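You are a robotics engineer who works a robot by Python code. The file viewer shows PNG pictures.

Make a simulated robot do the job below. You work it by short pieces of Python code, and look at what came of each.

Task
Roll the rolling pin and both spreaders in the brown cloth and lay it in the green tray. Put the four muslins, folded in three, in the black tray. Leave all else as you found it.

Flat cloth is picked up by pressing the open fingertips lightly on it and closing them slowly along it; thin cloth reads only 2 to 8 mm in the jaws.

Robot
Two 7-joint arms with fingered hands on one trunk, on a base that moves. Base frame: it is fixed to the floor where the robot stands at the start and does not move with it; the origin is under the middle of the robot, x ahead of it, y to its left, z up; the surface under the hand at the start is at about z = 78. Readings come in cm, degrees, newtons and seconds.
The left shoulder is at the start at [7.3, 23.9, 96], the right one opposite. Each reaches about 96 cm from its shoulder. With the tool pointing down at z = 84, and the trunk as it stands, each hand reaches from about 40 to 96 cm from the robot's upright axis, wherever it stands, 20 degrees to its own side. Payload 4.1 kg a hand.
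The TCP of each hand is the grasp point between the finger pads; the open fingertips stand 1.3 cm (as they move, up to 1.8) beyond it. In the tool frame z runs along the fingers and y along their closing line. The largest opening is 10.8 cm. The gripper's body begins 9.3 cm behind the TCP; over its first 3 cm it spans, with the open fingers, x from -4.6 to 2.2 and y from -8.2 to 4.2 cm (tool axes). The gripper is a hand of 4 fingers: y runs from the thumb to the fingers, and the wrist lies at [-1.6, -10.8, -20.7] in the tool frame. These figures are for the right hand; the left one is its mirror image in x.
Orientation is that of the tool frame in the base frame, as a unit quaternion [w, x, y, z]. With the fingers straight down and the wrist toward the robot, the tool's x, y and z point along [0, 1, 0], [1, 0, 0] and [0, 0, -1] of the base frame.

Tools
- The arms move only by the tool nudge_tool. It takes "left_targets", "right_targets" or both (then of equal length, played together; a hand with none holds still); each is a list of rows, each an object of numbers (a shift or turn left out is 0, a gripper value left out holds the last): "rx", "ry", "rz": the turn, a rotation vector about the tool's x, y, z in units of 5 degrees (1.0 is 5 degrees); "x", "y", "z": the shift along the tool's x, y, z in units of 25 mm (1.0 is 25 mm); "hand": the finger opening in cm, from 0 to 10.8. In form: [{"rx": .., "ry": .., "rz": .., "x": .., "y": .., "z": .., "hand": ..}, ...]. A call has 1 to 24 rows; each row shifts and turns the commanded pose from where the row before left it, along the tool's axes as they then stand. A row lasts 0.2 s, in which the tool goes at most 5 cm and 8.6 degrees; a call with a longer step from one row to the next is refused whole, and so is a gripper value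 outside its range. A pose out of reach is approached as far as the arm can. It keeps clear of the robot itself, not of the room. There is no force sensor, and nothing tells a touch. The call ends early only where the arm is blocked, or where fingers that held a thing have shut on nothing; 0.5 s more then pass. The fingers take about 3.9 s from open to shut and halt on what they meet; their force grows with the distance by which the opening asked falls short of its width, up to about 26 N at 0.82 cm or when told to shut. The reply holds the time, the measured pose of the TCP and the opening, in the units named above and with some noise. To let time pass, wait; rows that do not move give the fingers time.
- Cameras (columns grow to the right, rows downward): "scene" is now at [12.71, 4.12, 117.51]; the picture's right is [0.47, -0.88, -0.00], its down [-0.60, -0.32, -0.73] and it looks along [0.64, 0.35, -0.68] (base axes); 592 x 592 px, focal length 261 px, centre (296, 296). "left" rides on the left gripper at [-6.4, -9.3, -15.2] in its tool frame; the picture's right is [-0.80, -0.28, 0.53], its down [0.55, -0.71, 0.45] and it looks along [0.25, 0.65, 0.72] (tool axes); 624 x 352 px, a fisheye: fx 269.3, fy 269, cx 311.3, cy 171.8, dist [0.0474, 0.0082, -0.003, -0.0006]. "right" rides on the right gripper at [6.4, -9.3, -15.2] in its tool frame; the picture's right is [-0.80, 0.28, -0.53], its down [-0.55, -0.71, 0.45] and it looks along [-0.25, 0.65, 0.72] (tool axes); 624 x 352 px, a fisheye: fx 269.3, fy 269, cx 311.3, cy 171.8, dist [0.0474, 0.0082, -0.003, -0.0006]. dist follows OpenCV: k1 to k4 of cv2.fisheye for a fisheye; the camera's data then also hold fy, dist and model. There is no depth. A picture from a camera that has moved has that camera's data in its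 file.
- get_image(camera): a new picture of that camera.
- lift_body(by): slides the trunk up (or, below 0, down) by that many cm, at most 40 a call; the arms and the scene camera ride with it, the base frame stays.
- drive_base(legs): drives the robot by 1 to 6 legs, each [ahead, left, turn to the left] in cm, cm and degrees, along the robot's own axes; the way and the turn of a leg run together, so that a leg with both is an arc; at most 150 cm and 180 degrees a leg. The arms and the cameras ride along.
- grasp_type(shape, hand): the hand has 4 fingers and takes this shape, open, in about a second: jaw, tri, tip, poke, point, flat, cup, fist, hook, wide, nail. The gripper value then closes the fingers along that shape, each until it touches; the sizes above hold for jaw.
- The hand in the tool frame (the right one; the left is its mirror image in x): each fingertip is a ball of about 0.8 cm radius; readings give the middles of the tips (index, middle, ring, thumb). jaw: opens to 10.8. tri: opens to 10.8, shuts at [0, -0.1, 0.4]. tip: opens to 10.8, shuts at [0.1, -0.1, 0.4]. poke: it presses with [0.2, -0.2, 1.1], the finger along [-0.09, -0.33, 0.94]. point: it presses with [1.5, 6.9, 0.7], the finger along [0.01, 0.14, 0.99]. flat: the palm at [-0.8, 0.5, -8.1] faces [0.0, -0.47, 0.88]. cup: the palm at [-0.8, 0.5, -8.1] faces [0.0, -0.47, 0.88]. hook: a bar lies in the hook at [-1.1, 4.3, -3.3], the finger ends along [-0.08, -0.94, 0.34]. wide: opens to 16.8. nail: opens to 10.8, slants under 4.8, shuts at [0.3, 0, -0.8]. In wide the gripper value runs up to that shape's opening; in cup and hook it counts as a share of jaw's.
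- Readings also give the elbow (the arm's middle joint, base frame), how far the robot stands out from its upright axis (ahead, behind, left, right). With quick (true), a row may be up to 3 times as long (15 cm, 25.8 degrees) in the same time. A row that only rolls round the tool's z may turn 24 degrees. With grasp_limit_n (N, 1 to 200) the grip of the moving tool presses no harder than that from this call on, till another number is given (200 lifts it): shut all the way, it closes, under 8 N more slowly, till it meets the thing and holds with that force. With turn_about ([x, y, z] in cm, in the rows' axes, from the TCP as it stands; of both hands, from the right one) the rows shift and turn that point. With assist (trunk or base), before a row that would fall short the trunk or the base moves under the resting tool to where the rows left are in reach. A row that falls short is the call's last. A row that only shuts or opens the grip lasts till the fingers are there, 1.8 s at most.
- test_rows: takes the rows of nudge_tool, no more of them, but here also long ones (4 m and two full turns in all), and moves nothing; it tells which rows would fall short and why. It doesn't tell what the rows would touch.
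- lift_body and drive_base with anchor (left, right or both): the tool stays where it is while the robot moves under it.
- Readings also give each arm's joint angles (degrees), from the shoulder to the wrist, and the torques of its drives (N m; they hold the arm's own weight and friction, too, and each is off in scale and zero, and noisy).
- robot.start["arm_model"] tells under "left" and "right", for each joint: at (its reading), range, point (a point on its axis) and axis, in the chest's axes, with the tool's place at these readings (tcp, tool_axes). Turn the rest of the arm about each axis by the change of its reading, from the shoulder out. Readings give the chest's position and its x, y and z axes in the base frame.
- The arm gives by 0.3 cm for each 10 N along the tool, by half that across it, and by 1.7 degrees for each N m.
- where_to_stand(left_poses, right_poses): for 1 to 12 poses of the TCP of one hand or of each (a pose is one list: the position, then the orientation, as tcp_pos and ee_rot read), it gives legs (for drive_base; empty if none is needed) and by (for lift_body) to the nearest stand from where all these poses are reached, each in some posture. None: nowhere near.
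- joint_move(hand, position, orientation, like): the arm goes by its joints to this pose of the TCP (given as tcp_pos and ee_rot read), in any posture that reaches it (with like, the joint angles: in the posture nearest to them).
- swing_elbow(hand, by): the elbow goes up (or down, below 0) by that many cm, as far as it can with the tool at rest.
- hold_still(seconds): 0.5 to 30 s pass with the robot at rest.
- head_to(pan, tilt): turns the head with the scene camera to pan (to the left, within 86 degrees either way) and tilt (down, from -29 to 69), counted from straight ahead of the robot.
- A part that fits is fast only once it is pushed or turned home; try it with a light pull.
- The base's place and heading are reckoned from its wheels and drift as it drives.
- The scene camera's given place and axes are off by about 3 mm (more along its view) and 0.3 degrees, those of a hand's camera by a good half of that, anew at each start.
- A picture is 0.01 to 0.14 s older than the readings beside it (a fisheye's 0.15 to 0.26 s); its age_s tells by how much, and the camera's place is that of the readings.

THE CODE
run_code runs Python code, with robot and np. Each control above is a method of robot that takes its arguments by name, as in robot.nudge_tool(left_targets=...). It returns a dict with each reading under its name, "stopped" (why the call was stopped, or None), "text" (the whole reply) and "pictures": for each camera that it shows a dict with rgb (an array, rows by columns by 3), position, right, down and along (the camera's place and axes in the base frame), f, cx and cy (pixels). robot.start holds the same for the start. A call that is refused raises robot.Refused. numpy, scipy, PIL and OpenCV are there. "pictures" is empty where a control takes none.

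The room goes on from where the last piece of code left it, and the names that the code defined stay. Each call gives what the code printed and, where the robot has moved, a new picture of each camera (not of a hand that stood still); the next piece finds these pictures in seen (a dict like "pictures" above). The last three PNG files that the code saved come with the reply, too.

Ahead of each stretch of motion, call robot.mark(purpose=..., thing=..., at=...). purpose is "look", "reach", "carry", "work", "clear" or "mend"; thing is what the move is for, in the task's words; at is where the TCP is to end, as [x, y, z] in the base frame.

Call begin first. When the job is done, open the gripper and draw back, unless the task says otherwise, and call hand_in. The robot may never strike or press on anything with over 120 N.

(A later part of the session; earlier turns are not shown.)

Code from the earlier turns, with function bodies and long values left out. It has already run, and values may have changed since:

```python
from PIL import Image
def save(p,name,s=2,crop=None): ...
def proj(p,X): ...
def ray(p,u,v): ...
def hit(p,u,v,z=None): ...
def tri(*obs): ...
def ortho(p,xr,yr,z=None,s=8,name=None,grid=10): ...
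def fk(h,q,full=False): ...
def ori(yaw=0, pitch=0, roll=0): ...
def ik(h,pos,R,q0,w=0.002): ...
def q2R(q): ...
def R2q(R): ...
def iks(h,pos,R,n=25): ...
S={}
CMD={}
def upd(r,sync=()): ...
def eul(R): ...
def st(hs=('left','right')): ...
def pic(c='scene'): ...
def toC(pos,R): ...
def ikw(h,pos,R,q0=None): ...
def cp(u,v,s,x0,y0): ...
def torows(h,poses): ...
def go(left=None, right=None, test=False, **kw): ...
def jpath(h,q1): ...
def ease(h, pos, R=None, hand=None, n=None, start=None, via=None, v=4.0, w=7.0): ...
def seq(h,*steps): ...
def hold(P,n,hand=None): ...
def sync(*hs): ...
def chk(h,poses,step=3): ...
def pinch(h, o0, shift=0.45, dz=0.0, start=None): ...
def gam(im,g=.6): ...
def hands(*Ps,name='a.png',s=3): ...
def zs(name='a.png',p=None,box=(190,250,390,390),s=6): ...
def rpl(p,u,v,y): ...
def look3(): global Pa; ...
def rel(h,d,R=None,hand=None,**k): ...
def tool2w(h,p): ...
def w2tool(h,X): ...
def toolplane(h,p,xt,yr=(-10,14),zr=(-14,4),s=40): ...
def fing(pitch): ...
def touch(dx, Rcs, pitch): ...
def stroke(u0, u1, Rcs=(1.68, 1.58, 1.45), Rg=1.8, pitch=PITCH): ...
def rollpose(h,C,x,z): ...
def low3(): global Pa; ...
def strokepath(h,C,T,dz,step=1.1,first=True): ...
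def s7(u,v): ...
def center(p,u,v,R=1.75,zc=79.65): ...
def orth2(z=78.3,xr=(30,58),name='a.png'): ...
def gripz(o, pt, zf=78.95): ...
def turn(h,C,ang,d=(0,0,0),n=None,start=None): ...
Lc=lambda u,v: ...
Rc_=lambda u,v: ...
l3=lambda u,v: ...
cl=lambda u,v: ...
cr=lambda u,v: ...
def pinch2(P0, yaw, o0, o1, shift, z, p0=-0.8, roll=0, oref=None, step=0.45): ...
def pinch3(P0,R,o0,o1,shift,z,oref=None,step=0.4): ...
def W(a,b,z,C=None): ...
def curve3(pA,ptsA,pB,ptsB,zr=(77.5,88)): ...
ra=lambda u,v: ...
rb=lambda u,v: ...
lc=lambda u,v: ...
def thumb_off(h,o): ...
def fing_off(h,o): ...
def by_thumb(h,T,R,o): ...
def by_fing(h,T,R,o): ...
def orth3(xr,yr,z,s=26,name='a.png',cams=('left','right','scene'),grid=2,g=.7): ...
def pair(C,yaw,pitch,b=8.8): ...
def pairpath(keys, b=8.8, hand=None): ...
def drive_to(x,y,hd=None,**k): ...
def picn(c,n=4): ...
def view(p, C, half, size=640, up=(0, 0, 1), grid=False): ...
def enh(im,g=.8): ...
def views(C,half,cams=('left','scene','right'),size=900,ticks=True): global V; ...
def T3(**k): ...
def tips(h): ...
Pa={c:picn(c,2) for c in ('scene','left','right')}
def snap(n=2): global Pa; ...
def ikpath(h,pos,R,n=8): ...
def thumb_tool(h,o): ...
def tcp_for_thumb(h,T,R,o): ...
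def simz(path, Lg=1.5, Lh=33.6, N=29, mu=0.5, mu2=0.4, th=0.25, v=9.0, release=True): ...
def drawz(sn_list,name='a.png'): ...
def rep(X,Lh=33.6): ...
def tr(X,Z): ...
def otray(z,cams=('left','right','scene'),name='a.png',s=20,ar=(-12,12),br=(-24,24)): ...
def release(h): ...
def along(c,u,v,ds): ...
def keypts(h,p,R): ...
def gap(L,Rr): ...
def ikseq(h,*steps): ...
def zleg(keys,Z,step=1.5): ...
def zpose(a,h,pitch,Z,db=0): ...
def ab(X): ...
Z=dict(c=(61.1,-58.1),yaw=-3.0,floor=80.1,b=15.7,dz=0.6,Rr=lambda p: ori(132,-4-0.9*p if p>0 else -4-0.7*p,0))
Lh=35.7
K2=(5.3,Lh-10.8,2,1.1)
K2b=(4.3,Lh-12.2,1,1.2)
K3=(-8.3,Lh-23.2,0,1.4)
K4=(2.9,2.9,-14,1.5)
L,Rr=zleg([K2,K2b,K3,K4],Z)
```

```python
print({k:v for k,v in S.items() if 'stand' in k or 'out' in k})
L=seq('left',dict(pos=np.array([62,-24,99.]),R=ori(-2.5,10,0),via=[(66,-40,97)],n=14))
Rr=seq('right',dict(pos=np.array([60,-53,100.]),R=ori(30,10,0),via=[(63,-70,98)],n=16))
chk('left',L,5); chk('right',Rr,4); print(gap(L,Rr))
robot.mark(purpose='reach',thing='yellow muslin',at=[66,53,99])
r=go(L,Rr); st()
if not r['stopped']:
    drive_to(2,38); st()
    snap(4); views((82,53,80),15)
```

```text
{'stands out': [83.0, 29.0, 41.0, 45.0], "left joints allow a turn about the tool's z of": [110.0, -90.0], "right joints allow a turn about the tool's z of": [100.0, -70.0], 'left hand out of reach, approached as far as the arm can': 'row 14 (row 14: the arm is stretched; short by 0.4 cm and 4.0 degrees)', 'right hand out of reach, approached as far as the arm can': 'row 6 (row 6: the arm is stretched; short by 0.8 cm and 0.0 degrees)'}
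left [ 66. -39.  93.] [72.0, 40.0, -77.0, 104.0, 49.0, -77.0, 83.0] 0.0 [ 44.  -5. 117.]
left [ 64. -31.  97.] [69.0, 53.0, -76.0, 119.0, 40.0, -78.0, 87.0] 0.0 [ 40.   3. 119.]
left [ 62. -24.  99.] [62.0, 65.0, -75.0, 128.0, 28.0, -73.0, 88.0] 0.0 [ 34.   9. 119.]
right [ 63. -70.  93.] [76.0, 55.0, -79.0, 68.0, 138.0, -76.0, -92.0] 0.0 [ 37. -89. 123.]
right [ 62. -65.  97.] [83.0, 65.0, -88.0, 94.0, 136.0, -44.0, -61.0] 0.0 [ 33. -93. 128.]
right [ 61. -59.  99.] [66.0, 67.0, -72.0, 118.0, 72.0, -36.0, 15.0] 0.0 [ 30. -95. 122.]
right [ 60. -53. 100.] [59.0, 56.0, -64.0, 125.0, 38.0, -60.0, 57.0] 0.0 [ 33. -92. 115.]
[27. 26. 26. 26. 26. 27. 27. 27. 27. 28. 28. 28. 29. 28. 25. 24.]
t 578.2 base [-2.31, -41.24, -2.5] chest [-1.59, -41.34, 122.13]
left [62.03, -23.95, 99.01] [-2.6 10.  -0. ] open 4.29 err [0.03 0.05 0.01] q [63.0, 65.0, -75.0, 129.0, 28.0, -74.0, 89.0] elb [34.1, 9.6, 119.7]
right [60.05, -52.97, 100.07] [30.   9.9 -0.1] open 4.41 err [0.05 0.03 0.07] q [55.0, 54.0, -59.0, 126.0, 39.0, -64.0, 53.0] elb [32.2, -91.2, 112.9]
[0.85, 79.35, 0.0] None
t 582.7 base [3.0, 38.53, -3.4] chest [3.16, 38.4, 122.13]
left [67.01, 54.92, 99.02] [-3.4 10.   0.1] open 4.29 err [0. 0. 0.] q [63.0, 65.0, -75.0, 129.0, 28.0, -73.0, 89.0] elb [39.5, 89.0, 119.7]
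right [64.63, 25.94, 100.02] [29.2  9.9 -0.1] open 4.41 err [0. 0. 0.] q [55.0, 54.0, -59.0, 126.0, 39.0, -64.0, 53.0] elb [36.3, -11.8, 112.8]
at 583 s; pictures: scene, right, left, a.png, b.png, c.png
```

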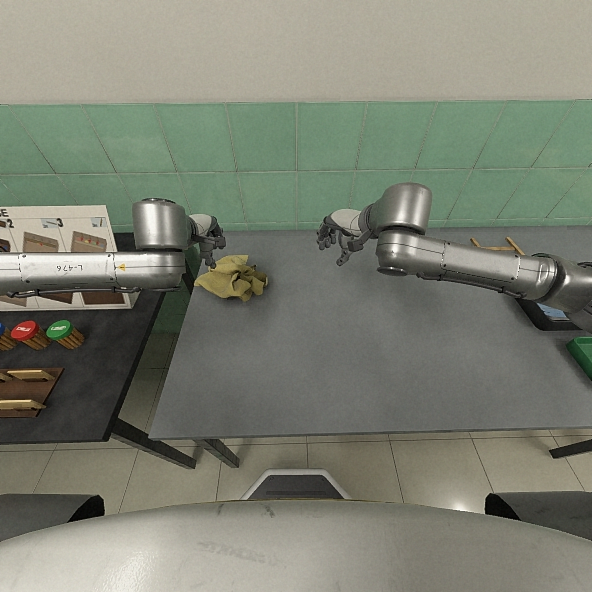

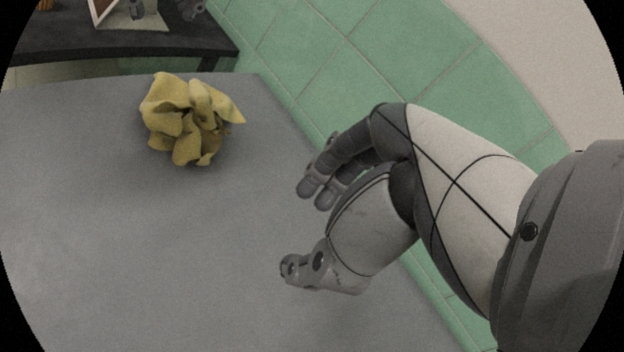

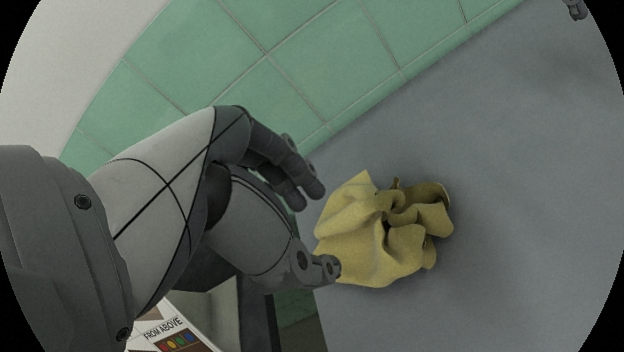

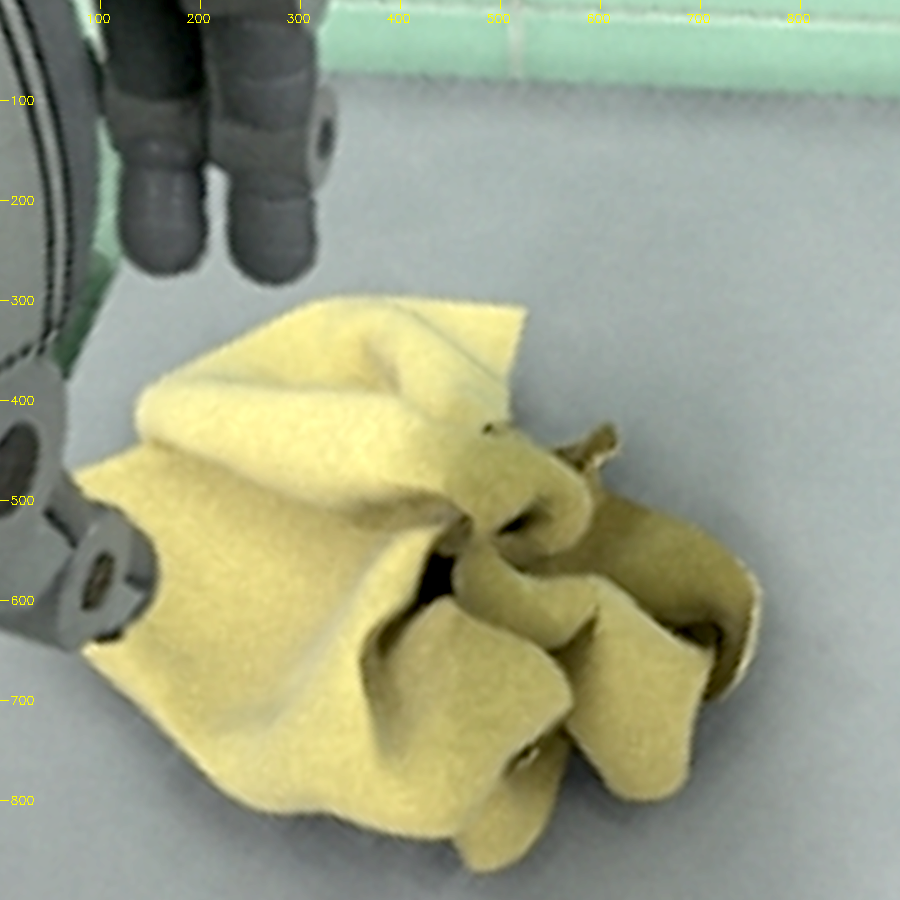

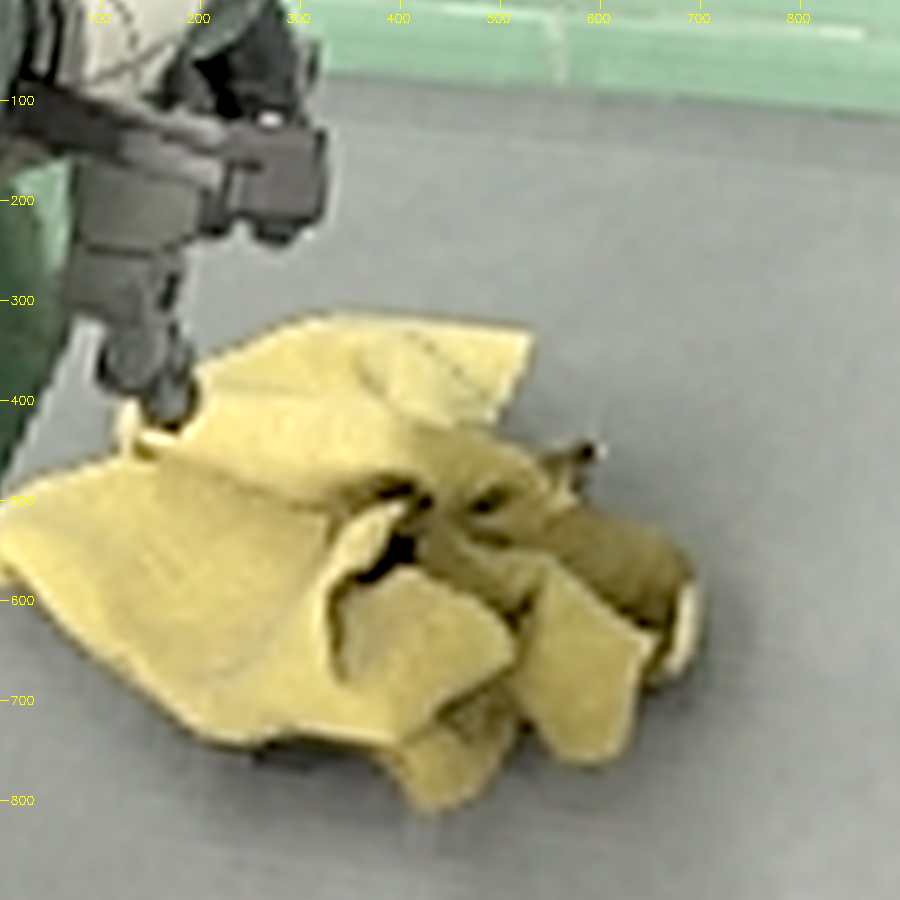

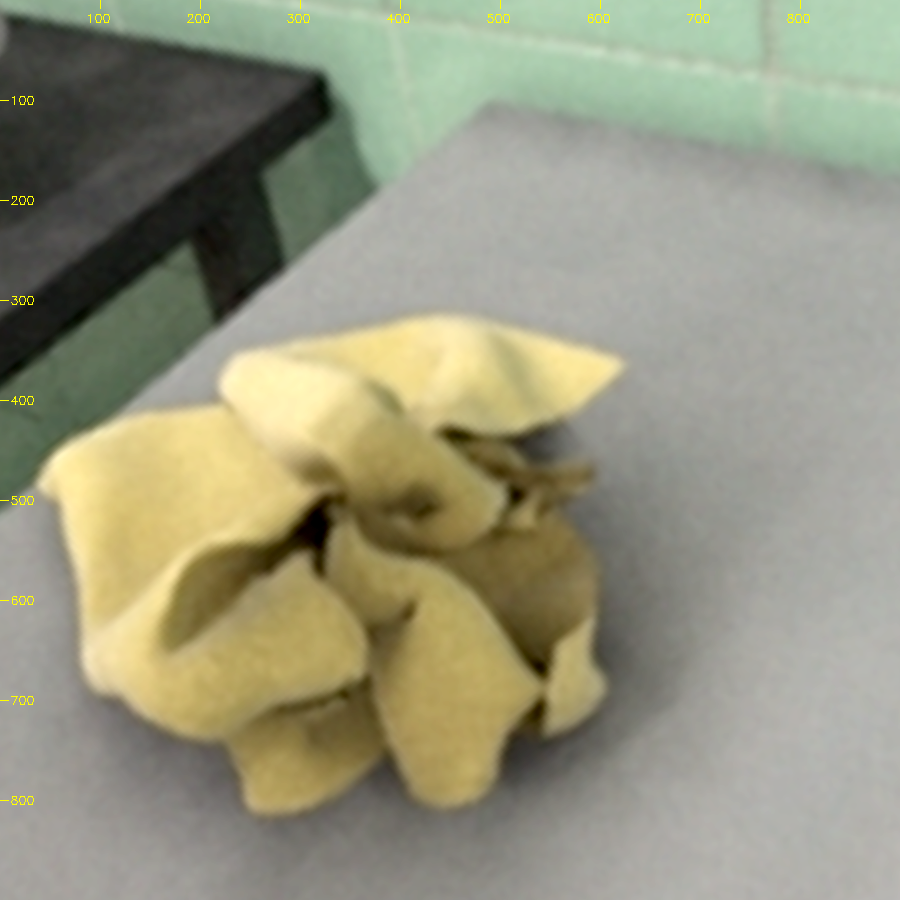

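```python
Cy=T3(l=(527,309),s=(533,333),r=(626,365)); print('corner',Cy)
print('far edge',curve3(V['left'],[(490,305),(450,301),(410,298),(370,296),(330,298),(280,320),(220,352),(160,382)],V['right'],[(626,365),(560,341),(500,322),(450,315),(400,322),(340,338),(280,348),(235,352)]))
print('right edge',curve3(V['left'],[(520,335),(514,360),(507,385),(510,415)],V['right'],[(626,365),(600,388),(570,412),(530,430),(490,435),(450,428)]))
print('ridge',T3(l=(385,318),r=(480,338)))
print('left tip',T3(s=(0,535),r=(38,485)))
print('fold',T3(l=(140,405),s=(120,420),r=(220,378)))
print('wall',hit(V['scene'],800,160),hit(V['right'],488,102))
views(Cy[0]+[-2,2,0],6)
```

```text
corner (array([90.55, 51.22, 78.11]), [0.38, 0.37, 0.17])
far edge [[8.825e+01 5.215e+01 8.075e+01 9.480e+00]
 [9.068e+01 5.391e+01 7.855e+01 8.200e+00]
 [9.185e+01 5.566e+01 7.750e+01 6.480e+00]
 [9.186e+01 5.728e+01 7.750e+01 4.200e+00]
 [9.163e+01 5.887e+01 7.750e+01 3.080e+00]
 [8.943e+01 6.039e+01 7.830e+01 8.000e-02]
 [8.771e+01 6.240e+01 7.815e+01 3.300e-01]
 [8.541e+01 6.402e+01 7.880e+01 2.000e-02]]
right edge [[89.37 51.11 78.2   0.26]
 [87.89 51.24 78.35  0.38]
 [86.33 51.39 78.65  0.46]
 [83.46 51.09 80.25  0.3 ]]
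ridge (array([88.64, 56.13, 79.3 ]), [0.11, 0.11])
left tip (array([75.75, 66.74, 79.59]), [0.61, 0.61])
fold (array([83.55, 64.68, 78.87]), [0.6, 0.33, 0.31])
wall [101.80294524  43.00629387  78.        ] [106.14260646  67.20520487  78.        ]
at 583 s; pictures: a.png, b.png, c.png
```

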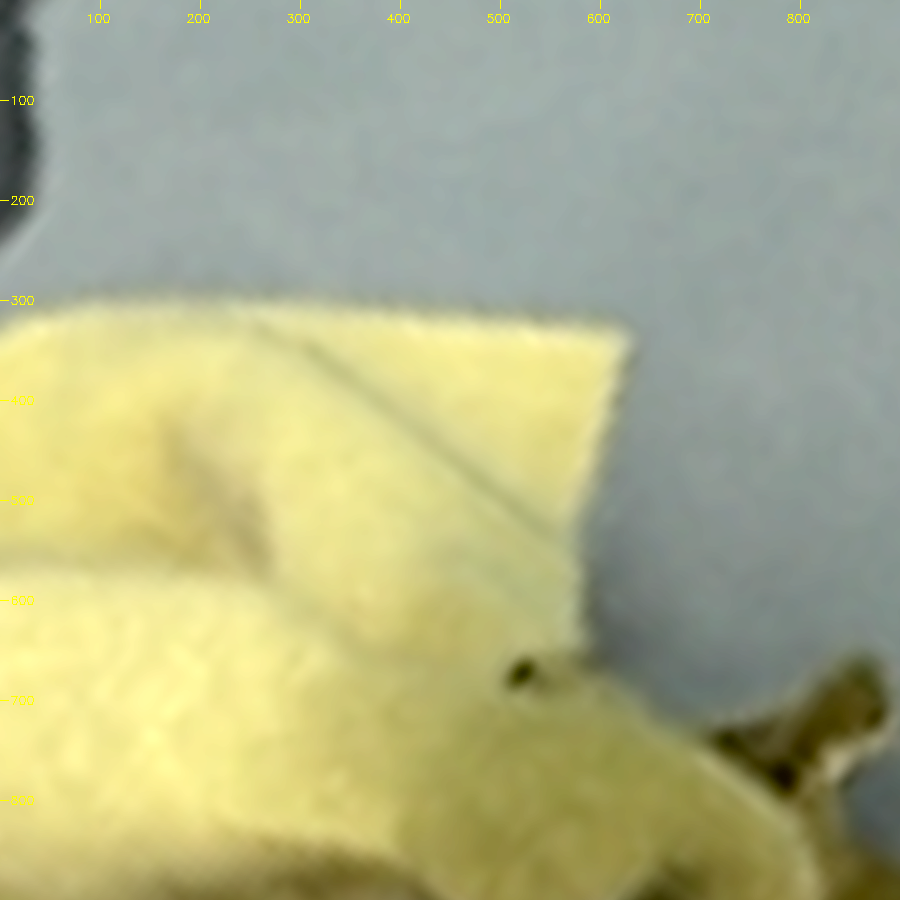

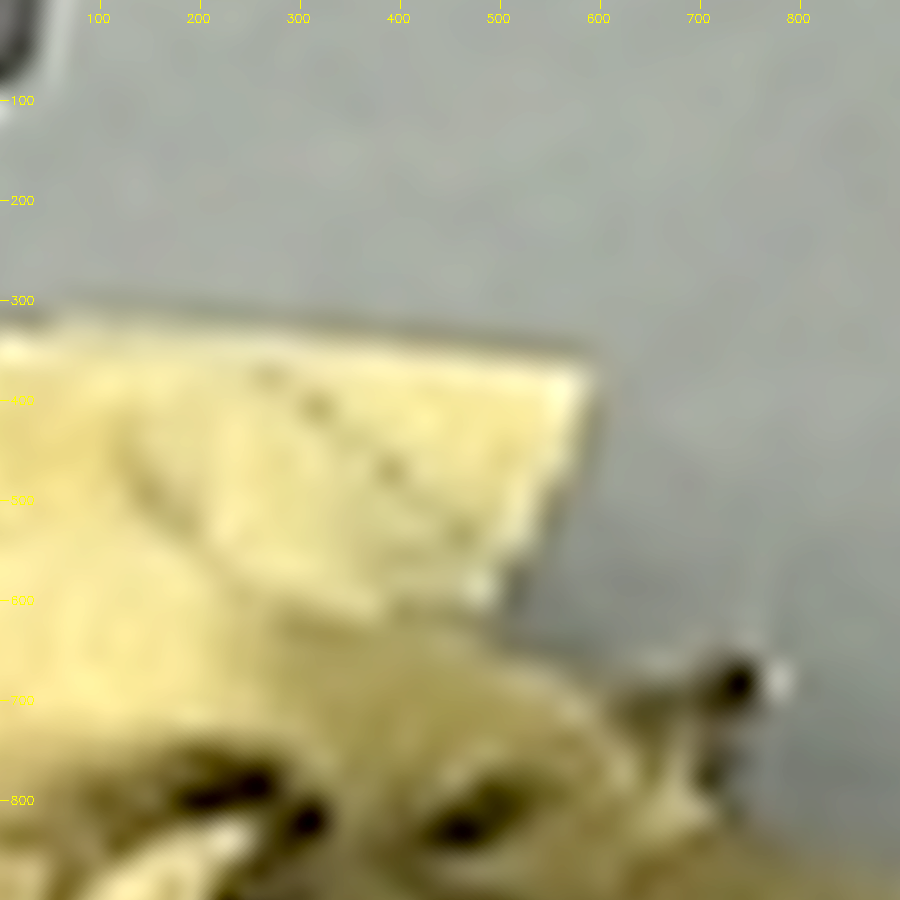

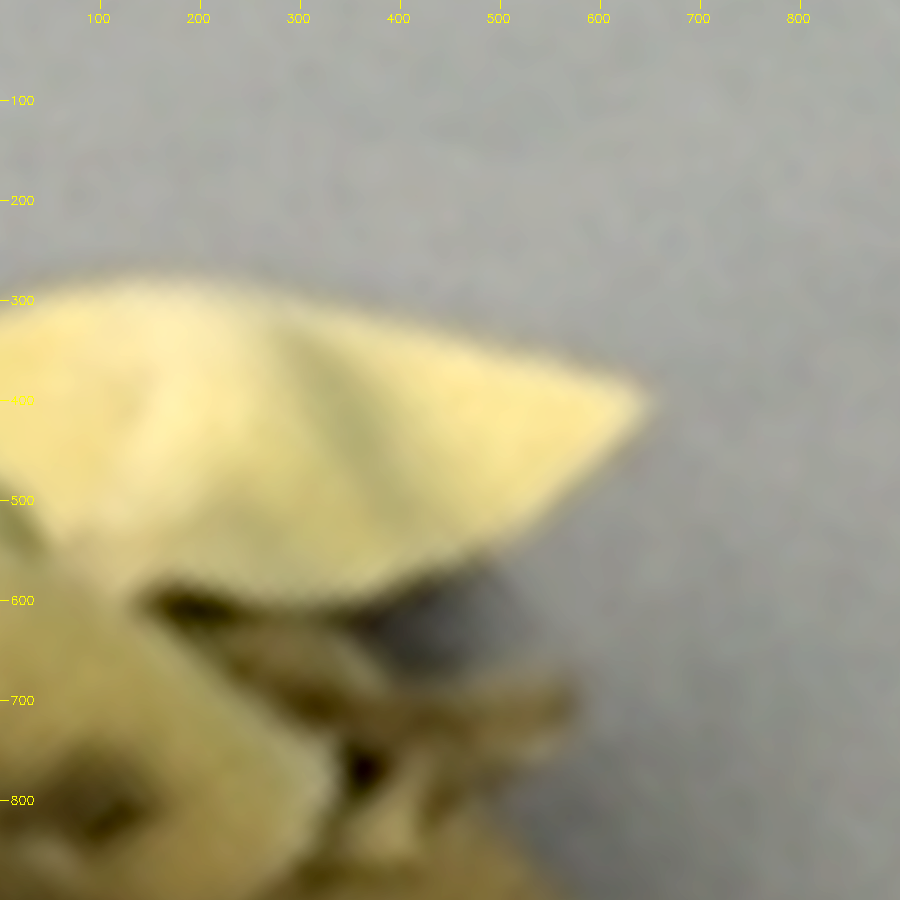

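```python
Cn=np.array([90.5,51.25,0]); R1=ori(-43,1,0); u=R1[:,1].copy(); u[2]=0; u/=np.linalg.norm(u)
G1=Cn-2.15*u+[0,0,79.2]; print(G1)
L=seq('left',dict(pos=G1+[0,0,3.8],R=R1,hand=3.0,via=[(86,54,95)],n=11))
Rr=seq('right',dict(pos=np.array([72,29,98.]),R=ori(10,10,25),hand=3.2,n=8))
chk('left',L+[(G1,R1,None)],3); chk('right',Rr,3); print(gap(L,Rr))
go(L+seq('left')+[(G1+[0,0,2],R1,None),(G1,R1,None)],test=True);
```

```text
[88.92758954 52.71629647 79.2       ]
left [74. 55. 97.] [66.0, 62.0, -77.0, 113.0, 36.0, -57.0, 73.0] 0.0 [ 42.  87. 120.]
left [82. 54. 93.] [69.0, 54.0, -80.0, 91.0, 52.0, -41.0, 48.0] 0.0 [ 45.  82. 119.]
left [87. 53. 87.] [68.0, 40.0, -74.0, 64.0, 79.0, -38.0, 4.0] 0.0 [ 48.  74. 115.]
left [89. 53. 79.] [67.0, 21.0, -60.0, 27.0, 93.0, -43.0, -35.0] 0.01 [ 49.  63. 111.]
right [ 66.  27. 100.] [54.0, 51.0, -58.0, 121.0, 39.0, -62.0, 57.0] 0.0 [ 37. -11. 111.]
right [69. 28. 99.] [52.0, 47.0, -54.0, 115.0, 38.0, -59.0, 64.0] 0.0 [ 37.  -9. 109.]
right [72. 29. 98.] [49.0, 42.0, -51.0, 109.0, 37.0, -57.0, 70.0] 0.0 [ 37.  -7. 106.]
[24. 25. 25. 26. 26. 26. 25. 25. 25. 26. 26.]
every row is in reach
left fingertips at the last pose, as now bent (base frame): [[90.5, 50.1, 78.9], [91.8, 51.5, 78.9], [93.0, 52.8, 79.3], [86.9, 55.1, 78.9]]
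at 583 s; pictures: scene
```

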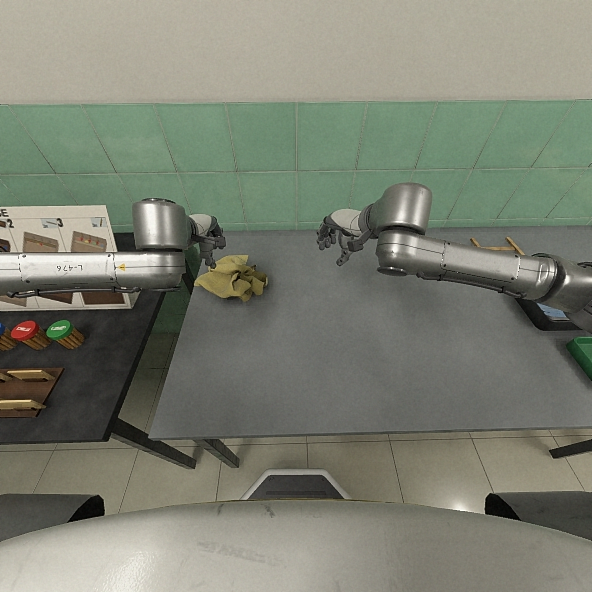

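```python
robot.mark(purpose='reach',thing='yellow muslin',at=G1.tolist())
r=go(L,grasp_limit_n=4); st(['left']); print(tips('left'))
Vold=dict(V); snap(3); views((88.5,53,79.5),6)
T=tips('left')-[0,0,3.8]
for c in V: print(c,proj(V[c],T).round().tolist(),proj(V[c],Cy[0]).round())
```

```text
t 585.4 base [2.99, 38.54, -3.4] chest [3.24, 38.45, 122.14]
left [89.04, 52.82, 82.94] [-42.9   1.   -0.1] open 2.94 err [ 0.11  0.1  -0.06] q [71.0, 31.0, -76.0, 45.0, 99.0, -38.0, -21.0] elb [49.5, 69.0, 114.1]
[[90.12 50.62 82.56]
 [91.34 52.01 82.53]
 [92.66 53.37 82.98]
 [87.33 54.51 82.6 ]]
left [[602.0, 367.0], [496.0, 305.0], [396.0, 221.0], [344.0, 560.0]] [553. 370.]
scene [[645.0, 426.0], [558.0, 363.0], [474.0, 270.0], [326.0, 538.0]] [608. 439.]
right [[669.0, 458.0], [621.0, 389.0], [575.0, 291.0], [318.0, 519.0]] [650. 469.]
at 585 s; pictures: scene, left, a.png, b.png, c.png
```

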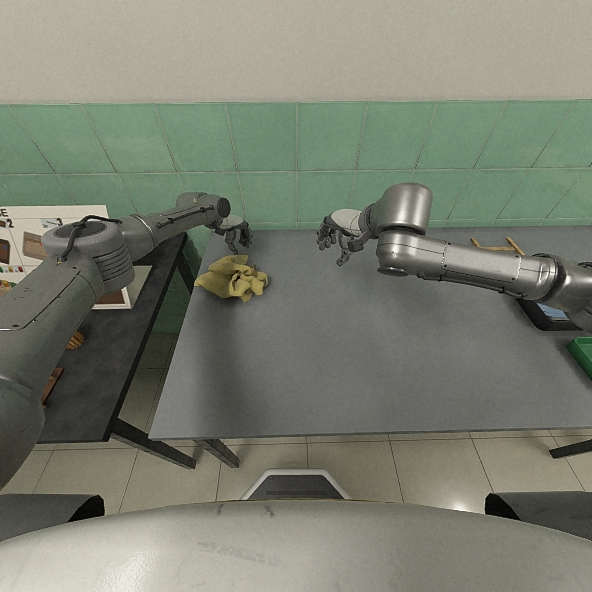

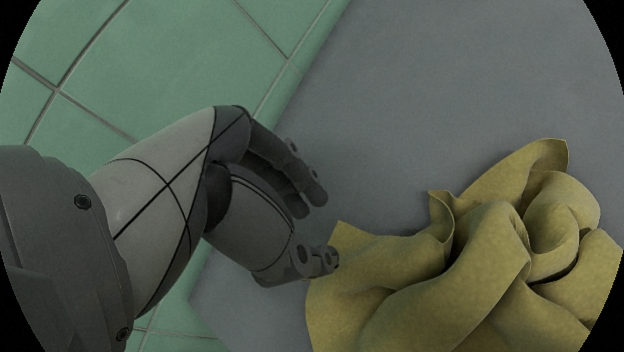

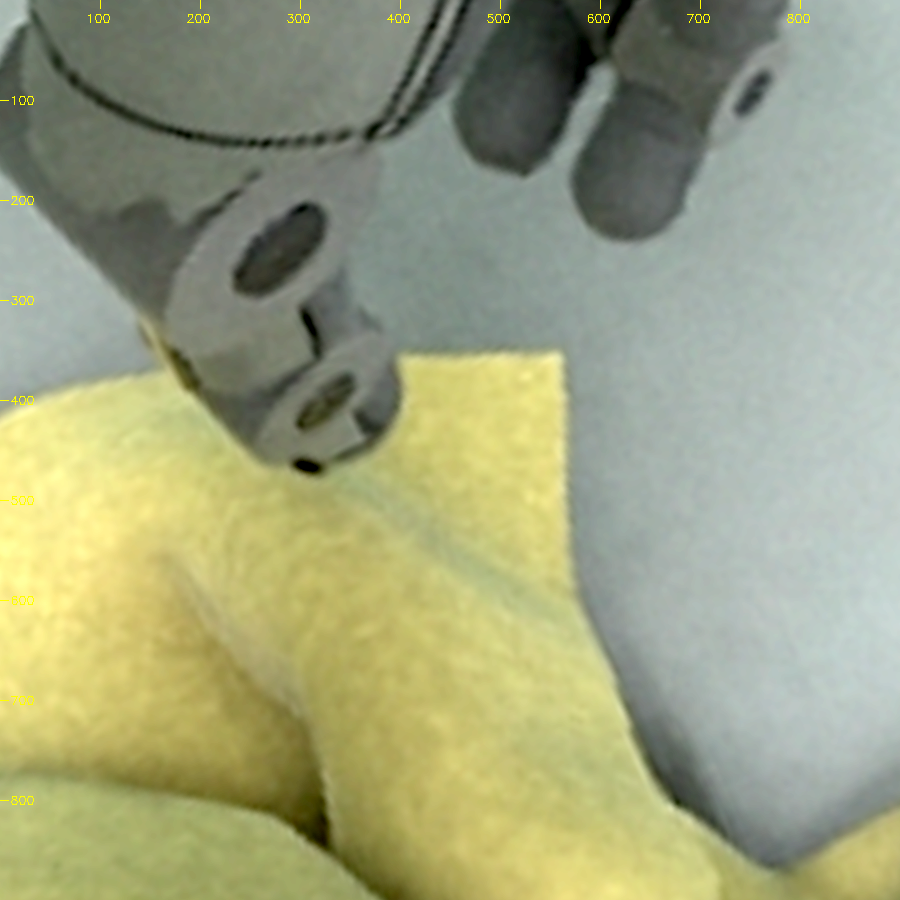

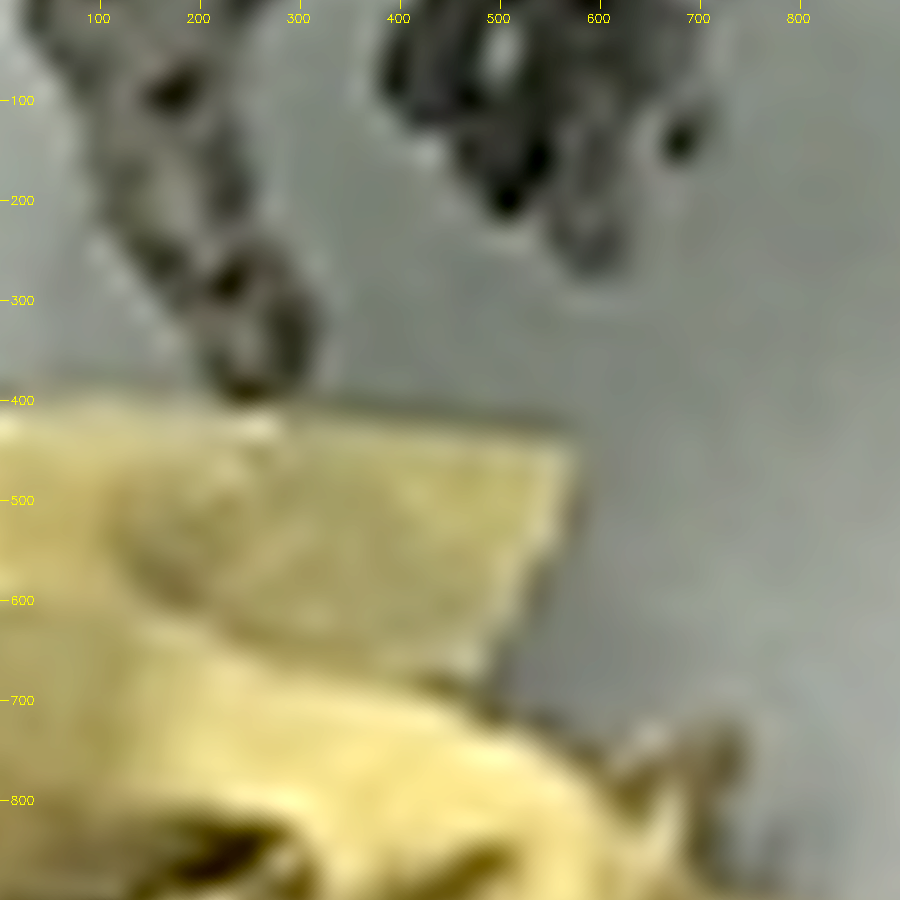

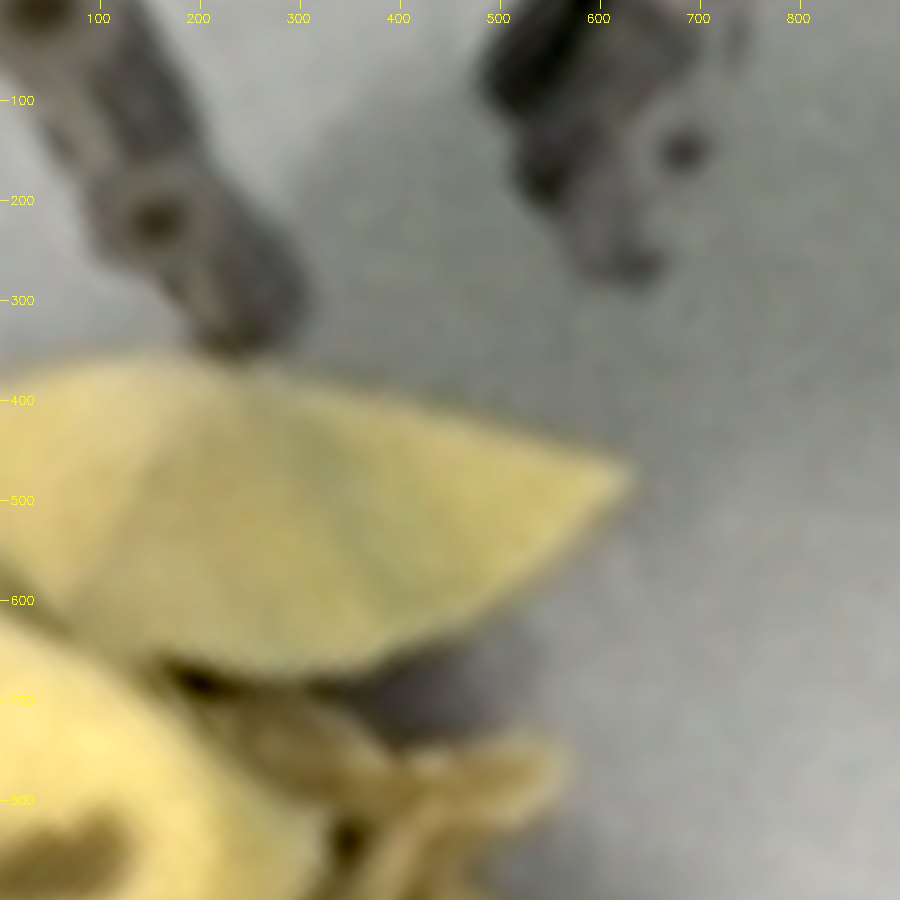

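```python
Cn=hit(V['left'],563,352,78.15); print(Cn,tri((V['left'],563,352),(V['right'],637,478)))
G1=np.array([Cn[0],Cn[1],0])-2.2*u+[-0.08,-0.08,79.2]; print(G1)
P=seq('left',dict(pos=G1,n=4))
P+=pinch3(G1,R1,3.0,0,0.15,79.2,step=.4); P=hold(P,3,0)
r=go(P,grasp_limit_n=4); st(['left']); print(tips('left'))
snap(2); views((88.5,53,79.5),6)
```

```text
[90.82356815 51.02927631 78.15      ] (array([90.45, 51.17, 78.29]), [0.25, 0.25])
[89.13459   52.4496727 79.2      ]
t 589.7 base [2.99, 38.53, -3.4] chest [3.17, 38.4, 122.09]
left [89.12, 52.8, 79.32] [-43.    1.4   0. ] open 1.27 err [0.31 0.04 0.12] q [66.0, 24.0, -59.0, 33.0, 90.0, -43.0, -31.0] elb [48.9, 65.2, 110.3]
[[89.42 51.2  78.94]
 [90.83 52.6  78.97]
 [91.72 53.98 79.35]
 [88.3  53.39 79.05]]
at 590 s; pictures: scene, left, a.png, b.png, c.png
```

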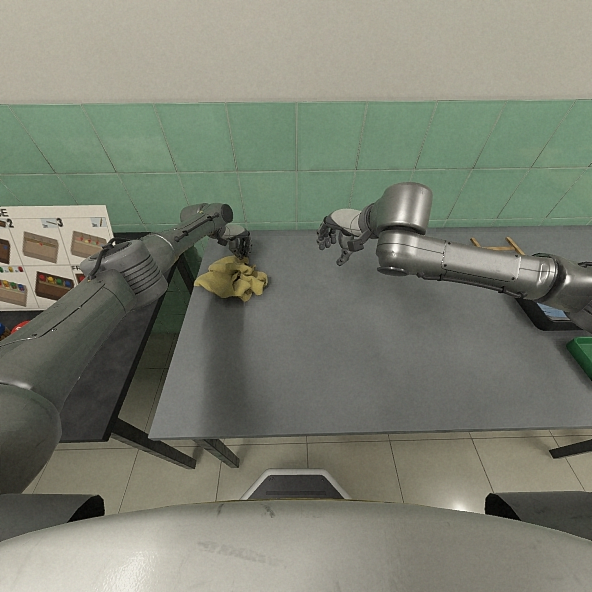

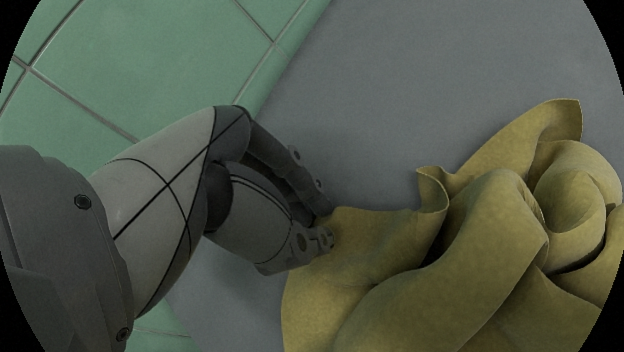

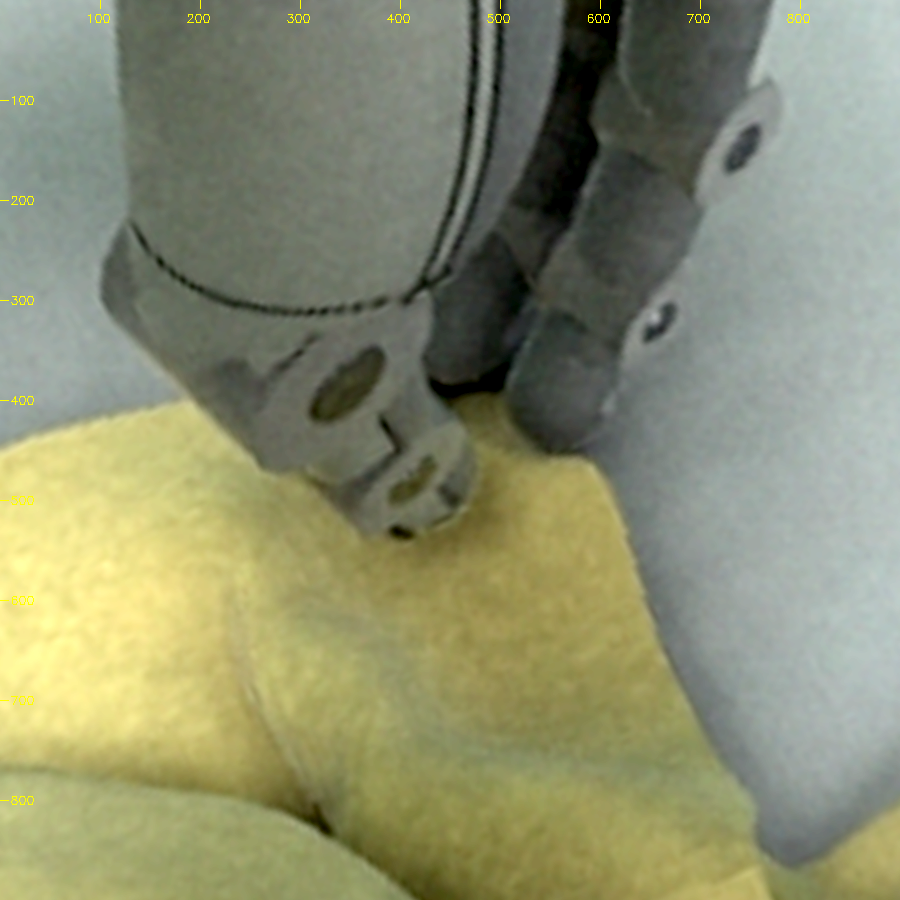

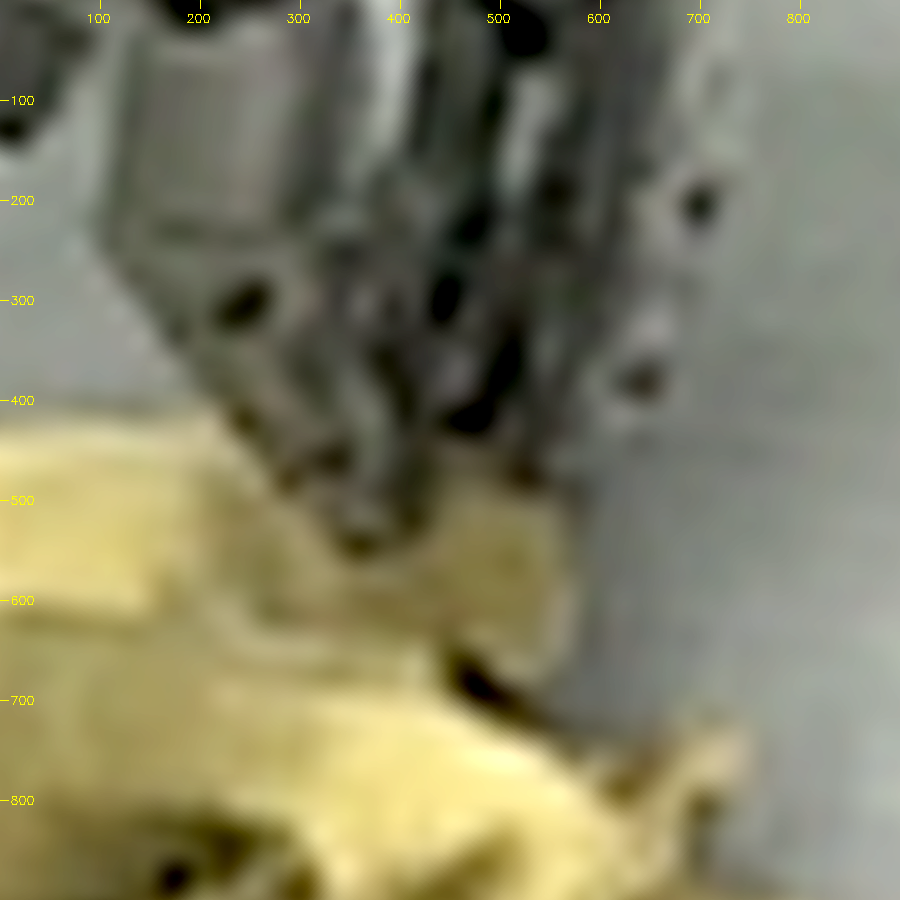

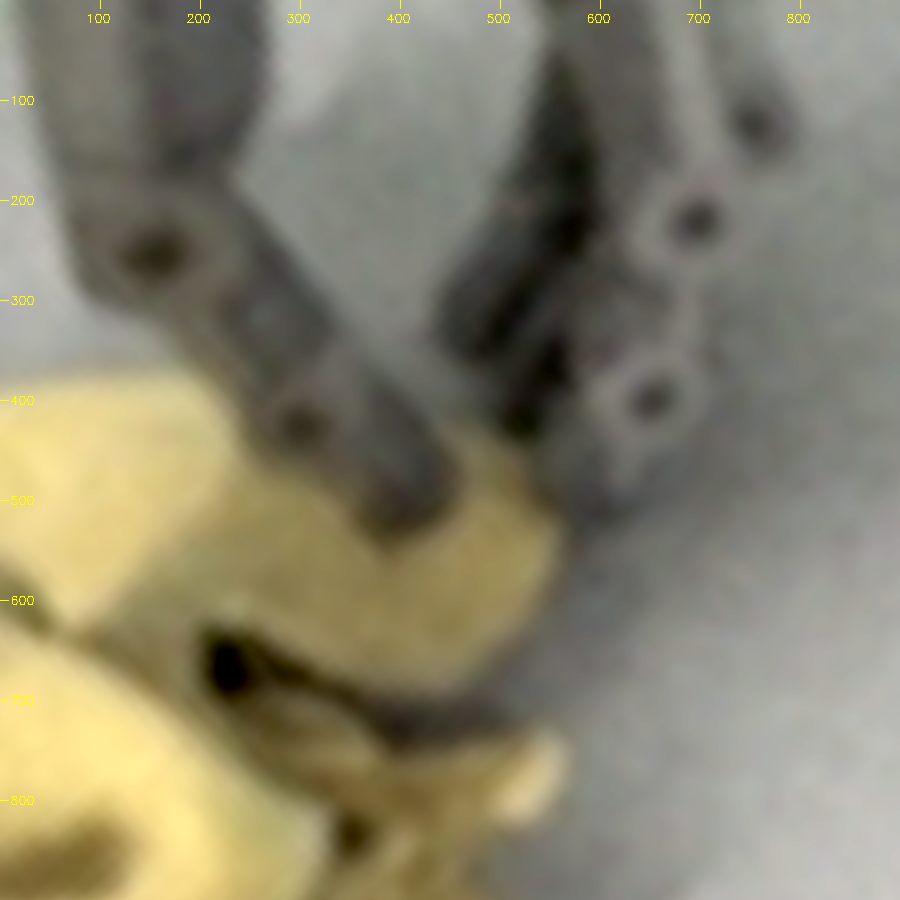

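```python
Gc=CMD['left'][0].copy(); R1b=ori(-43,-2,0)
P=[(Gc+[0,0,0.08],R1b,0)]*3+[(Gc+[0,0,0.18],R1b,0)]*2
r=go(P,grasp_limit_n=9); st(['left']); print(tips('left'))
snap(2); views((88.8,52.6,79.5),5,cams=('left','right'))
```

```text
t 591.5 base [2.99, 38.53, -3.4] chest [3.22, 38.37, 122.14]
left [89.04, 52.63, 79.28] [-43.1  -0.7  -0.1] open 0.7 err [ 0.23 -0.13 -0.1 ] q [68.0, 20.0, -57.0, 25.0, 90.0, -45.0, -35.0] elb [49.3, 62.6, 111.0]
[[89.22 51.37 78.9 ]
 [90.41 52.7  78.98]
 [91.43 53.97 79.26]
 [88.6  52.76 79.24]]
at 592 s; pictures: scene, left, a.png, b.png
```

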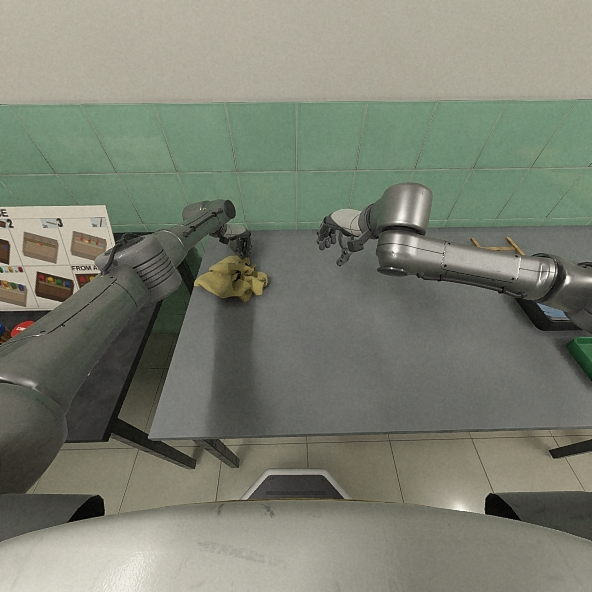

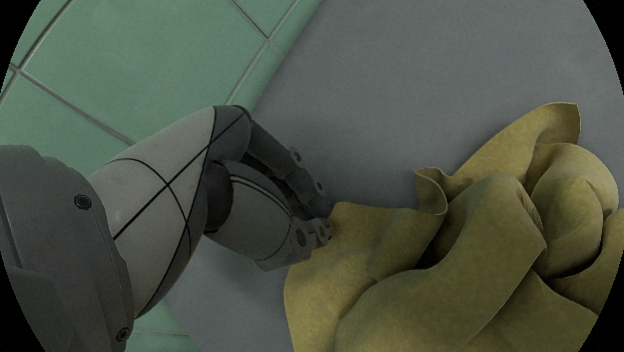

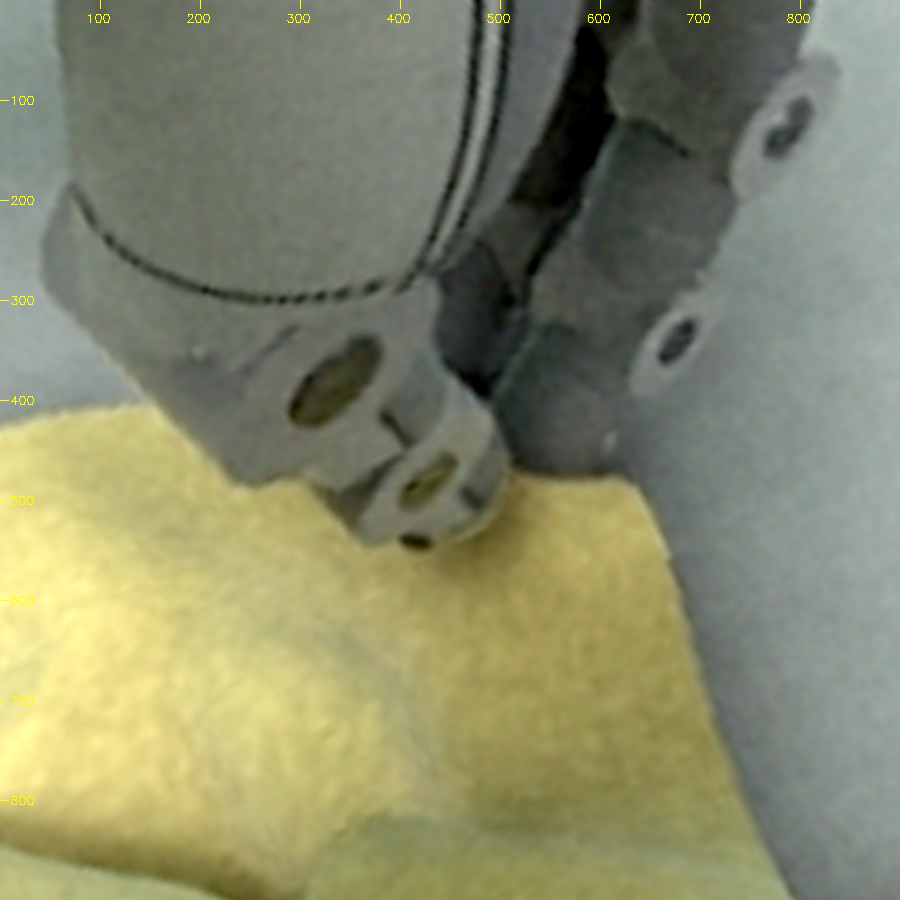

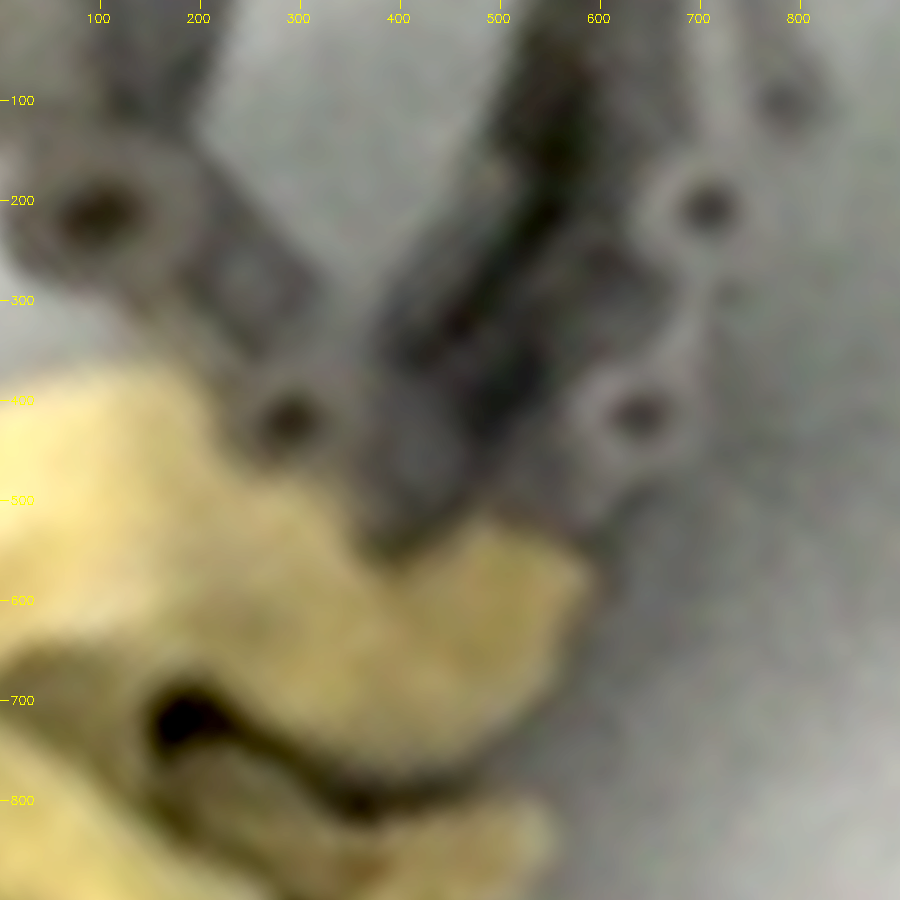

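```python
robot.mark(purpose='carry',thing='yellow muslin',at=[88,52,84])
P=[(Gc+[0,0,0.25],R1b,0)]*2
P+=ease('left',Gc+[0,0,1.2],start=P[-1][:2],n=3); P+=ease('left',Gc+[-0.5,-0.6,4.5],R=ori(-42,1,0),start=P[-1][:2],n=3)
r=go(P,grasp_limit_n=15); st(['left']); print(tips('left'))
snap(2); views((88.5,52.5,81.5),6)
```

```text
STOPPED: stopped in row 8 (left hand): the held thing left the tool; the commanded pose is now the measured one
STOPPED stopped in row 8 (left hand): the held thing left the tool; the commanded pose is now the measured one
t 594.4 base [2.99, 38.53, -3.4] chest [3.25, 38.43, 122.14]
left [88.08, 52.25, 83.65] [-42.    2.   -0.3] open 0.0 err [0. 0. 0.] q [63.0, 32.0, -60.0, 54.0, 79.0, -44.0, -12.0] elb [47.8, 71.3, 110.7]
[[88.05 51.06 83.18]
 [89.21 52.59 83.24]
 [90.22 53.98 83.69]
 [87.69 52.31 83.34]]
at 594 s; pictures: scene, left, a.png, b.png, c.png
```

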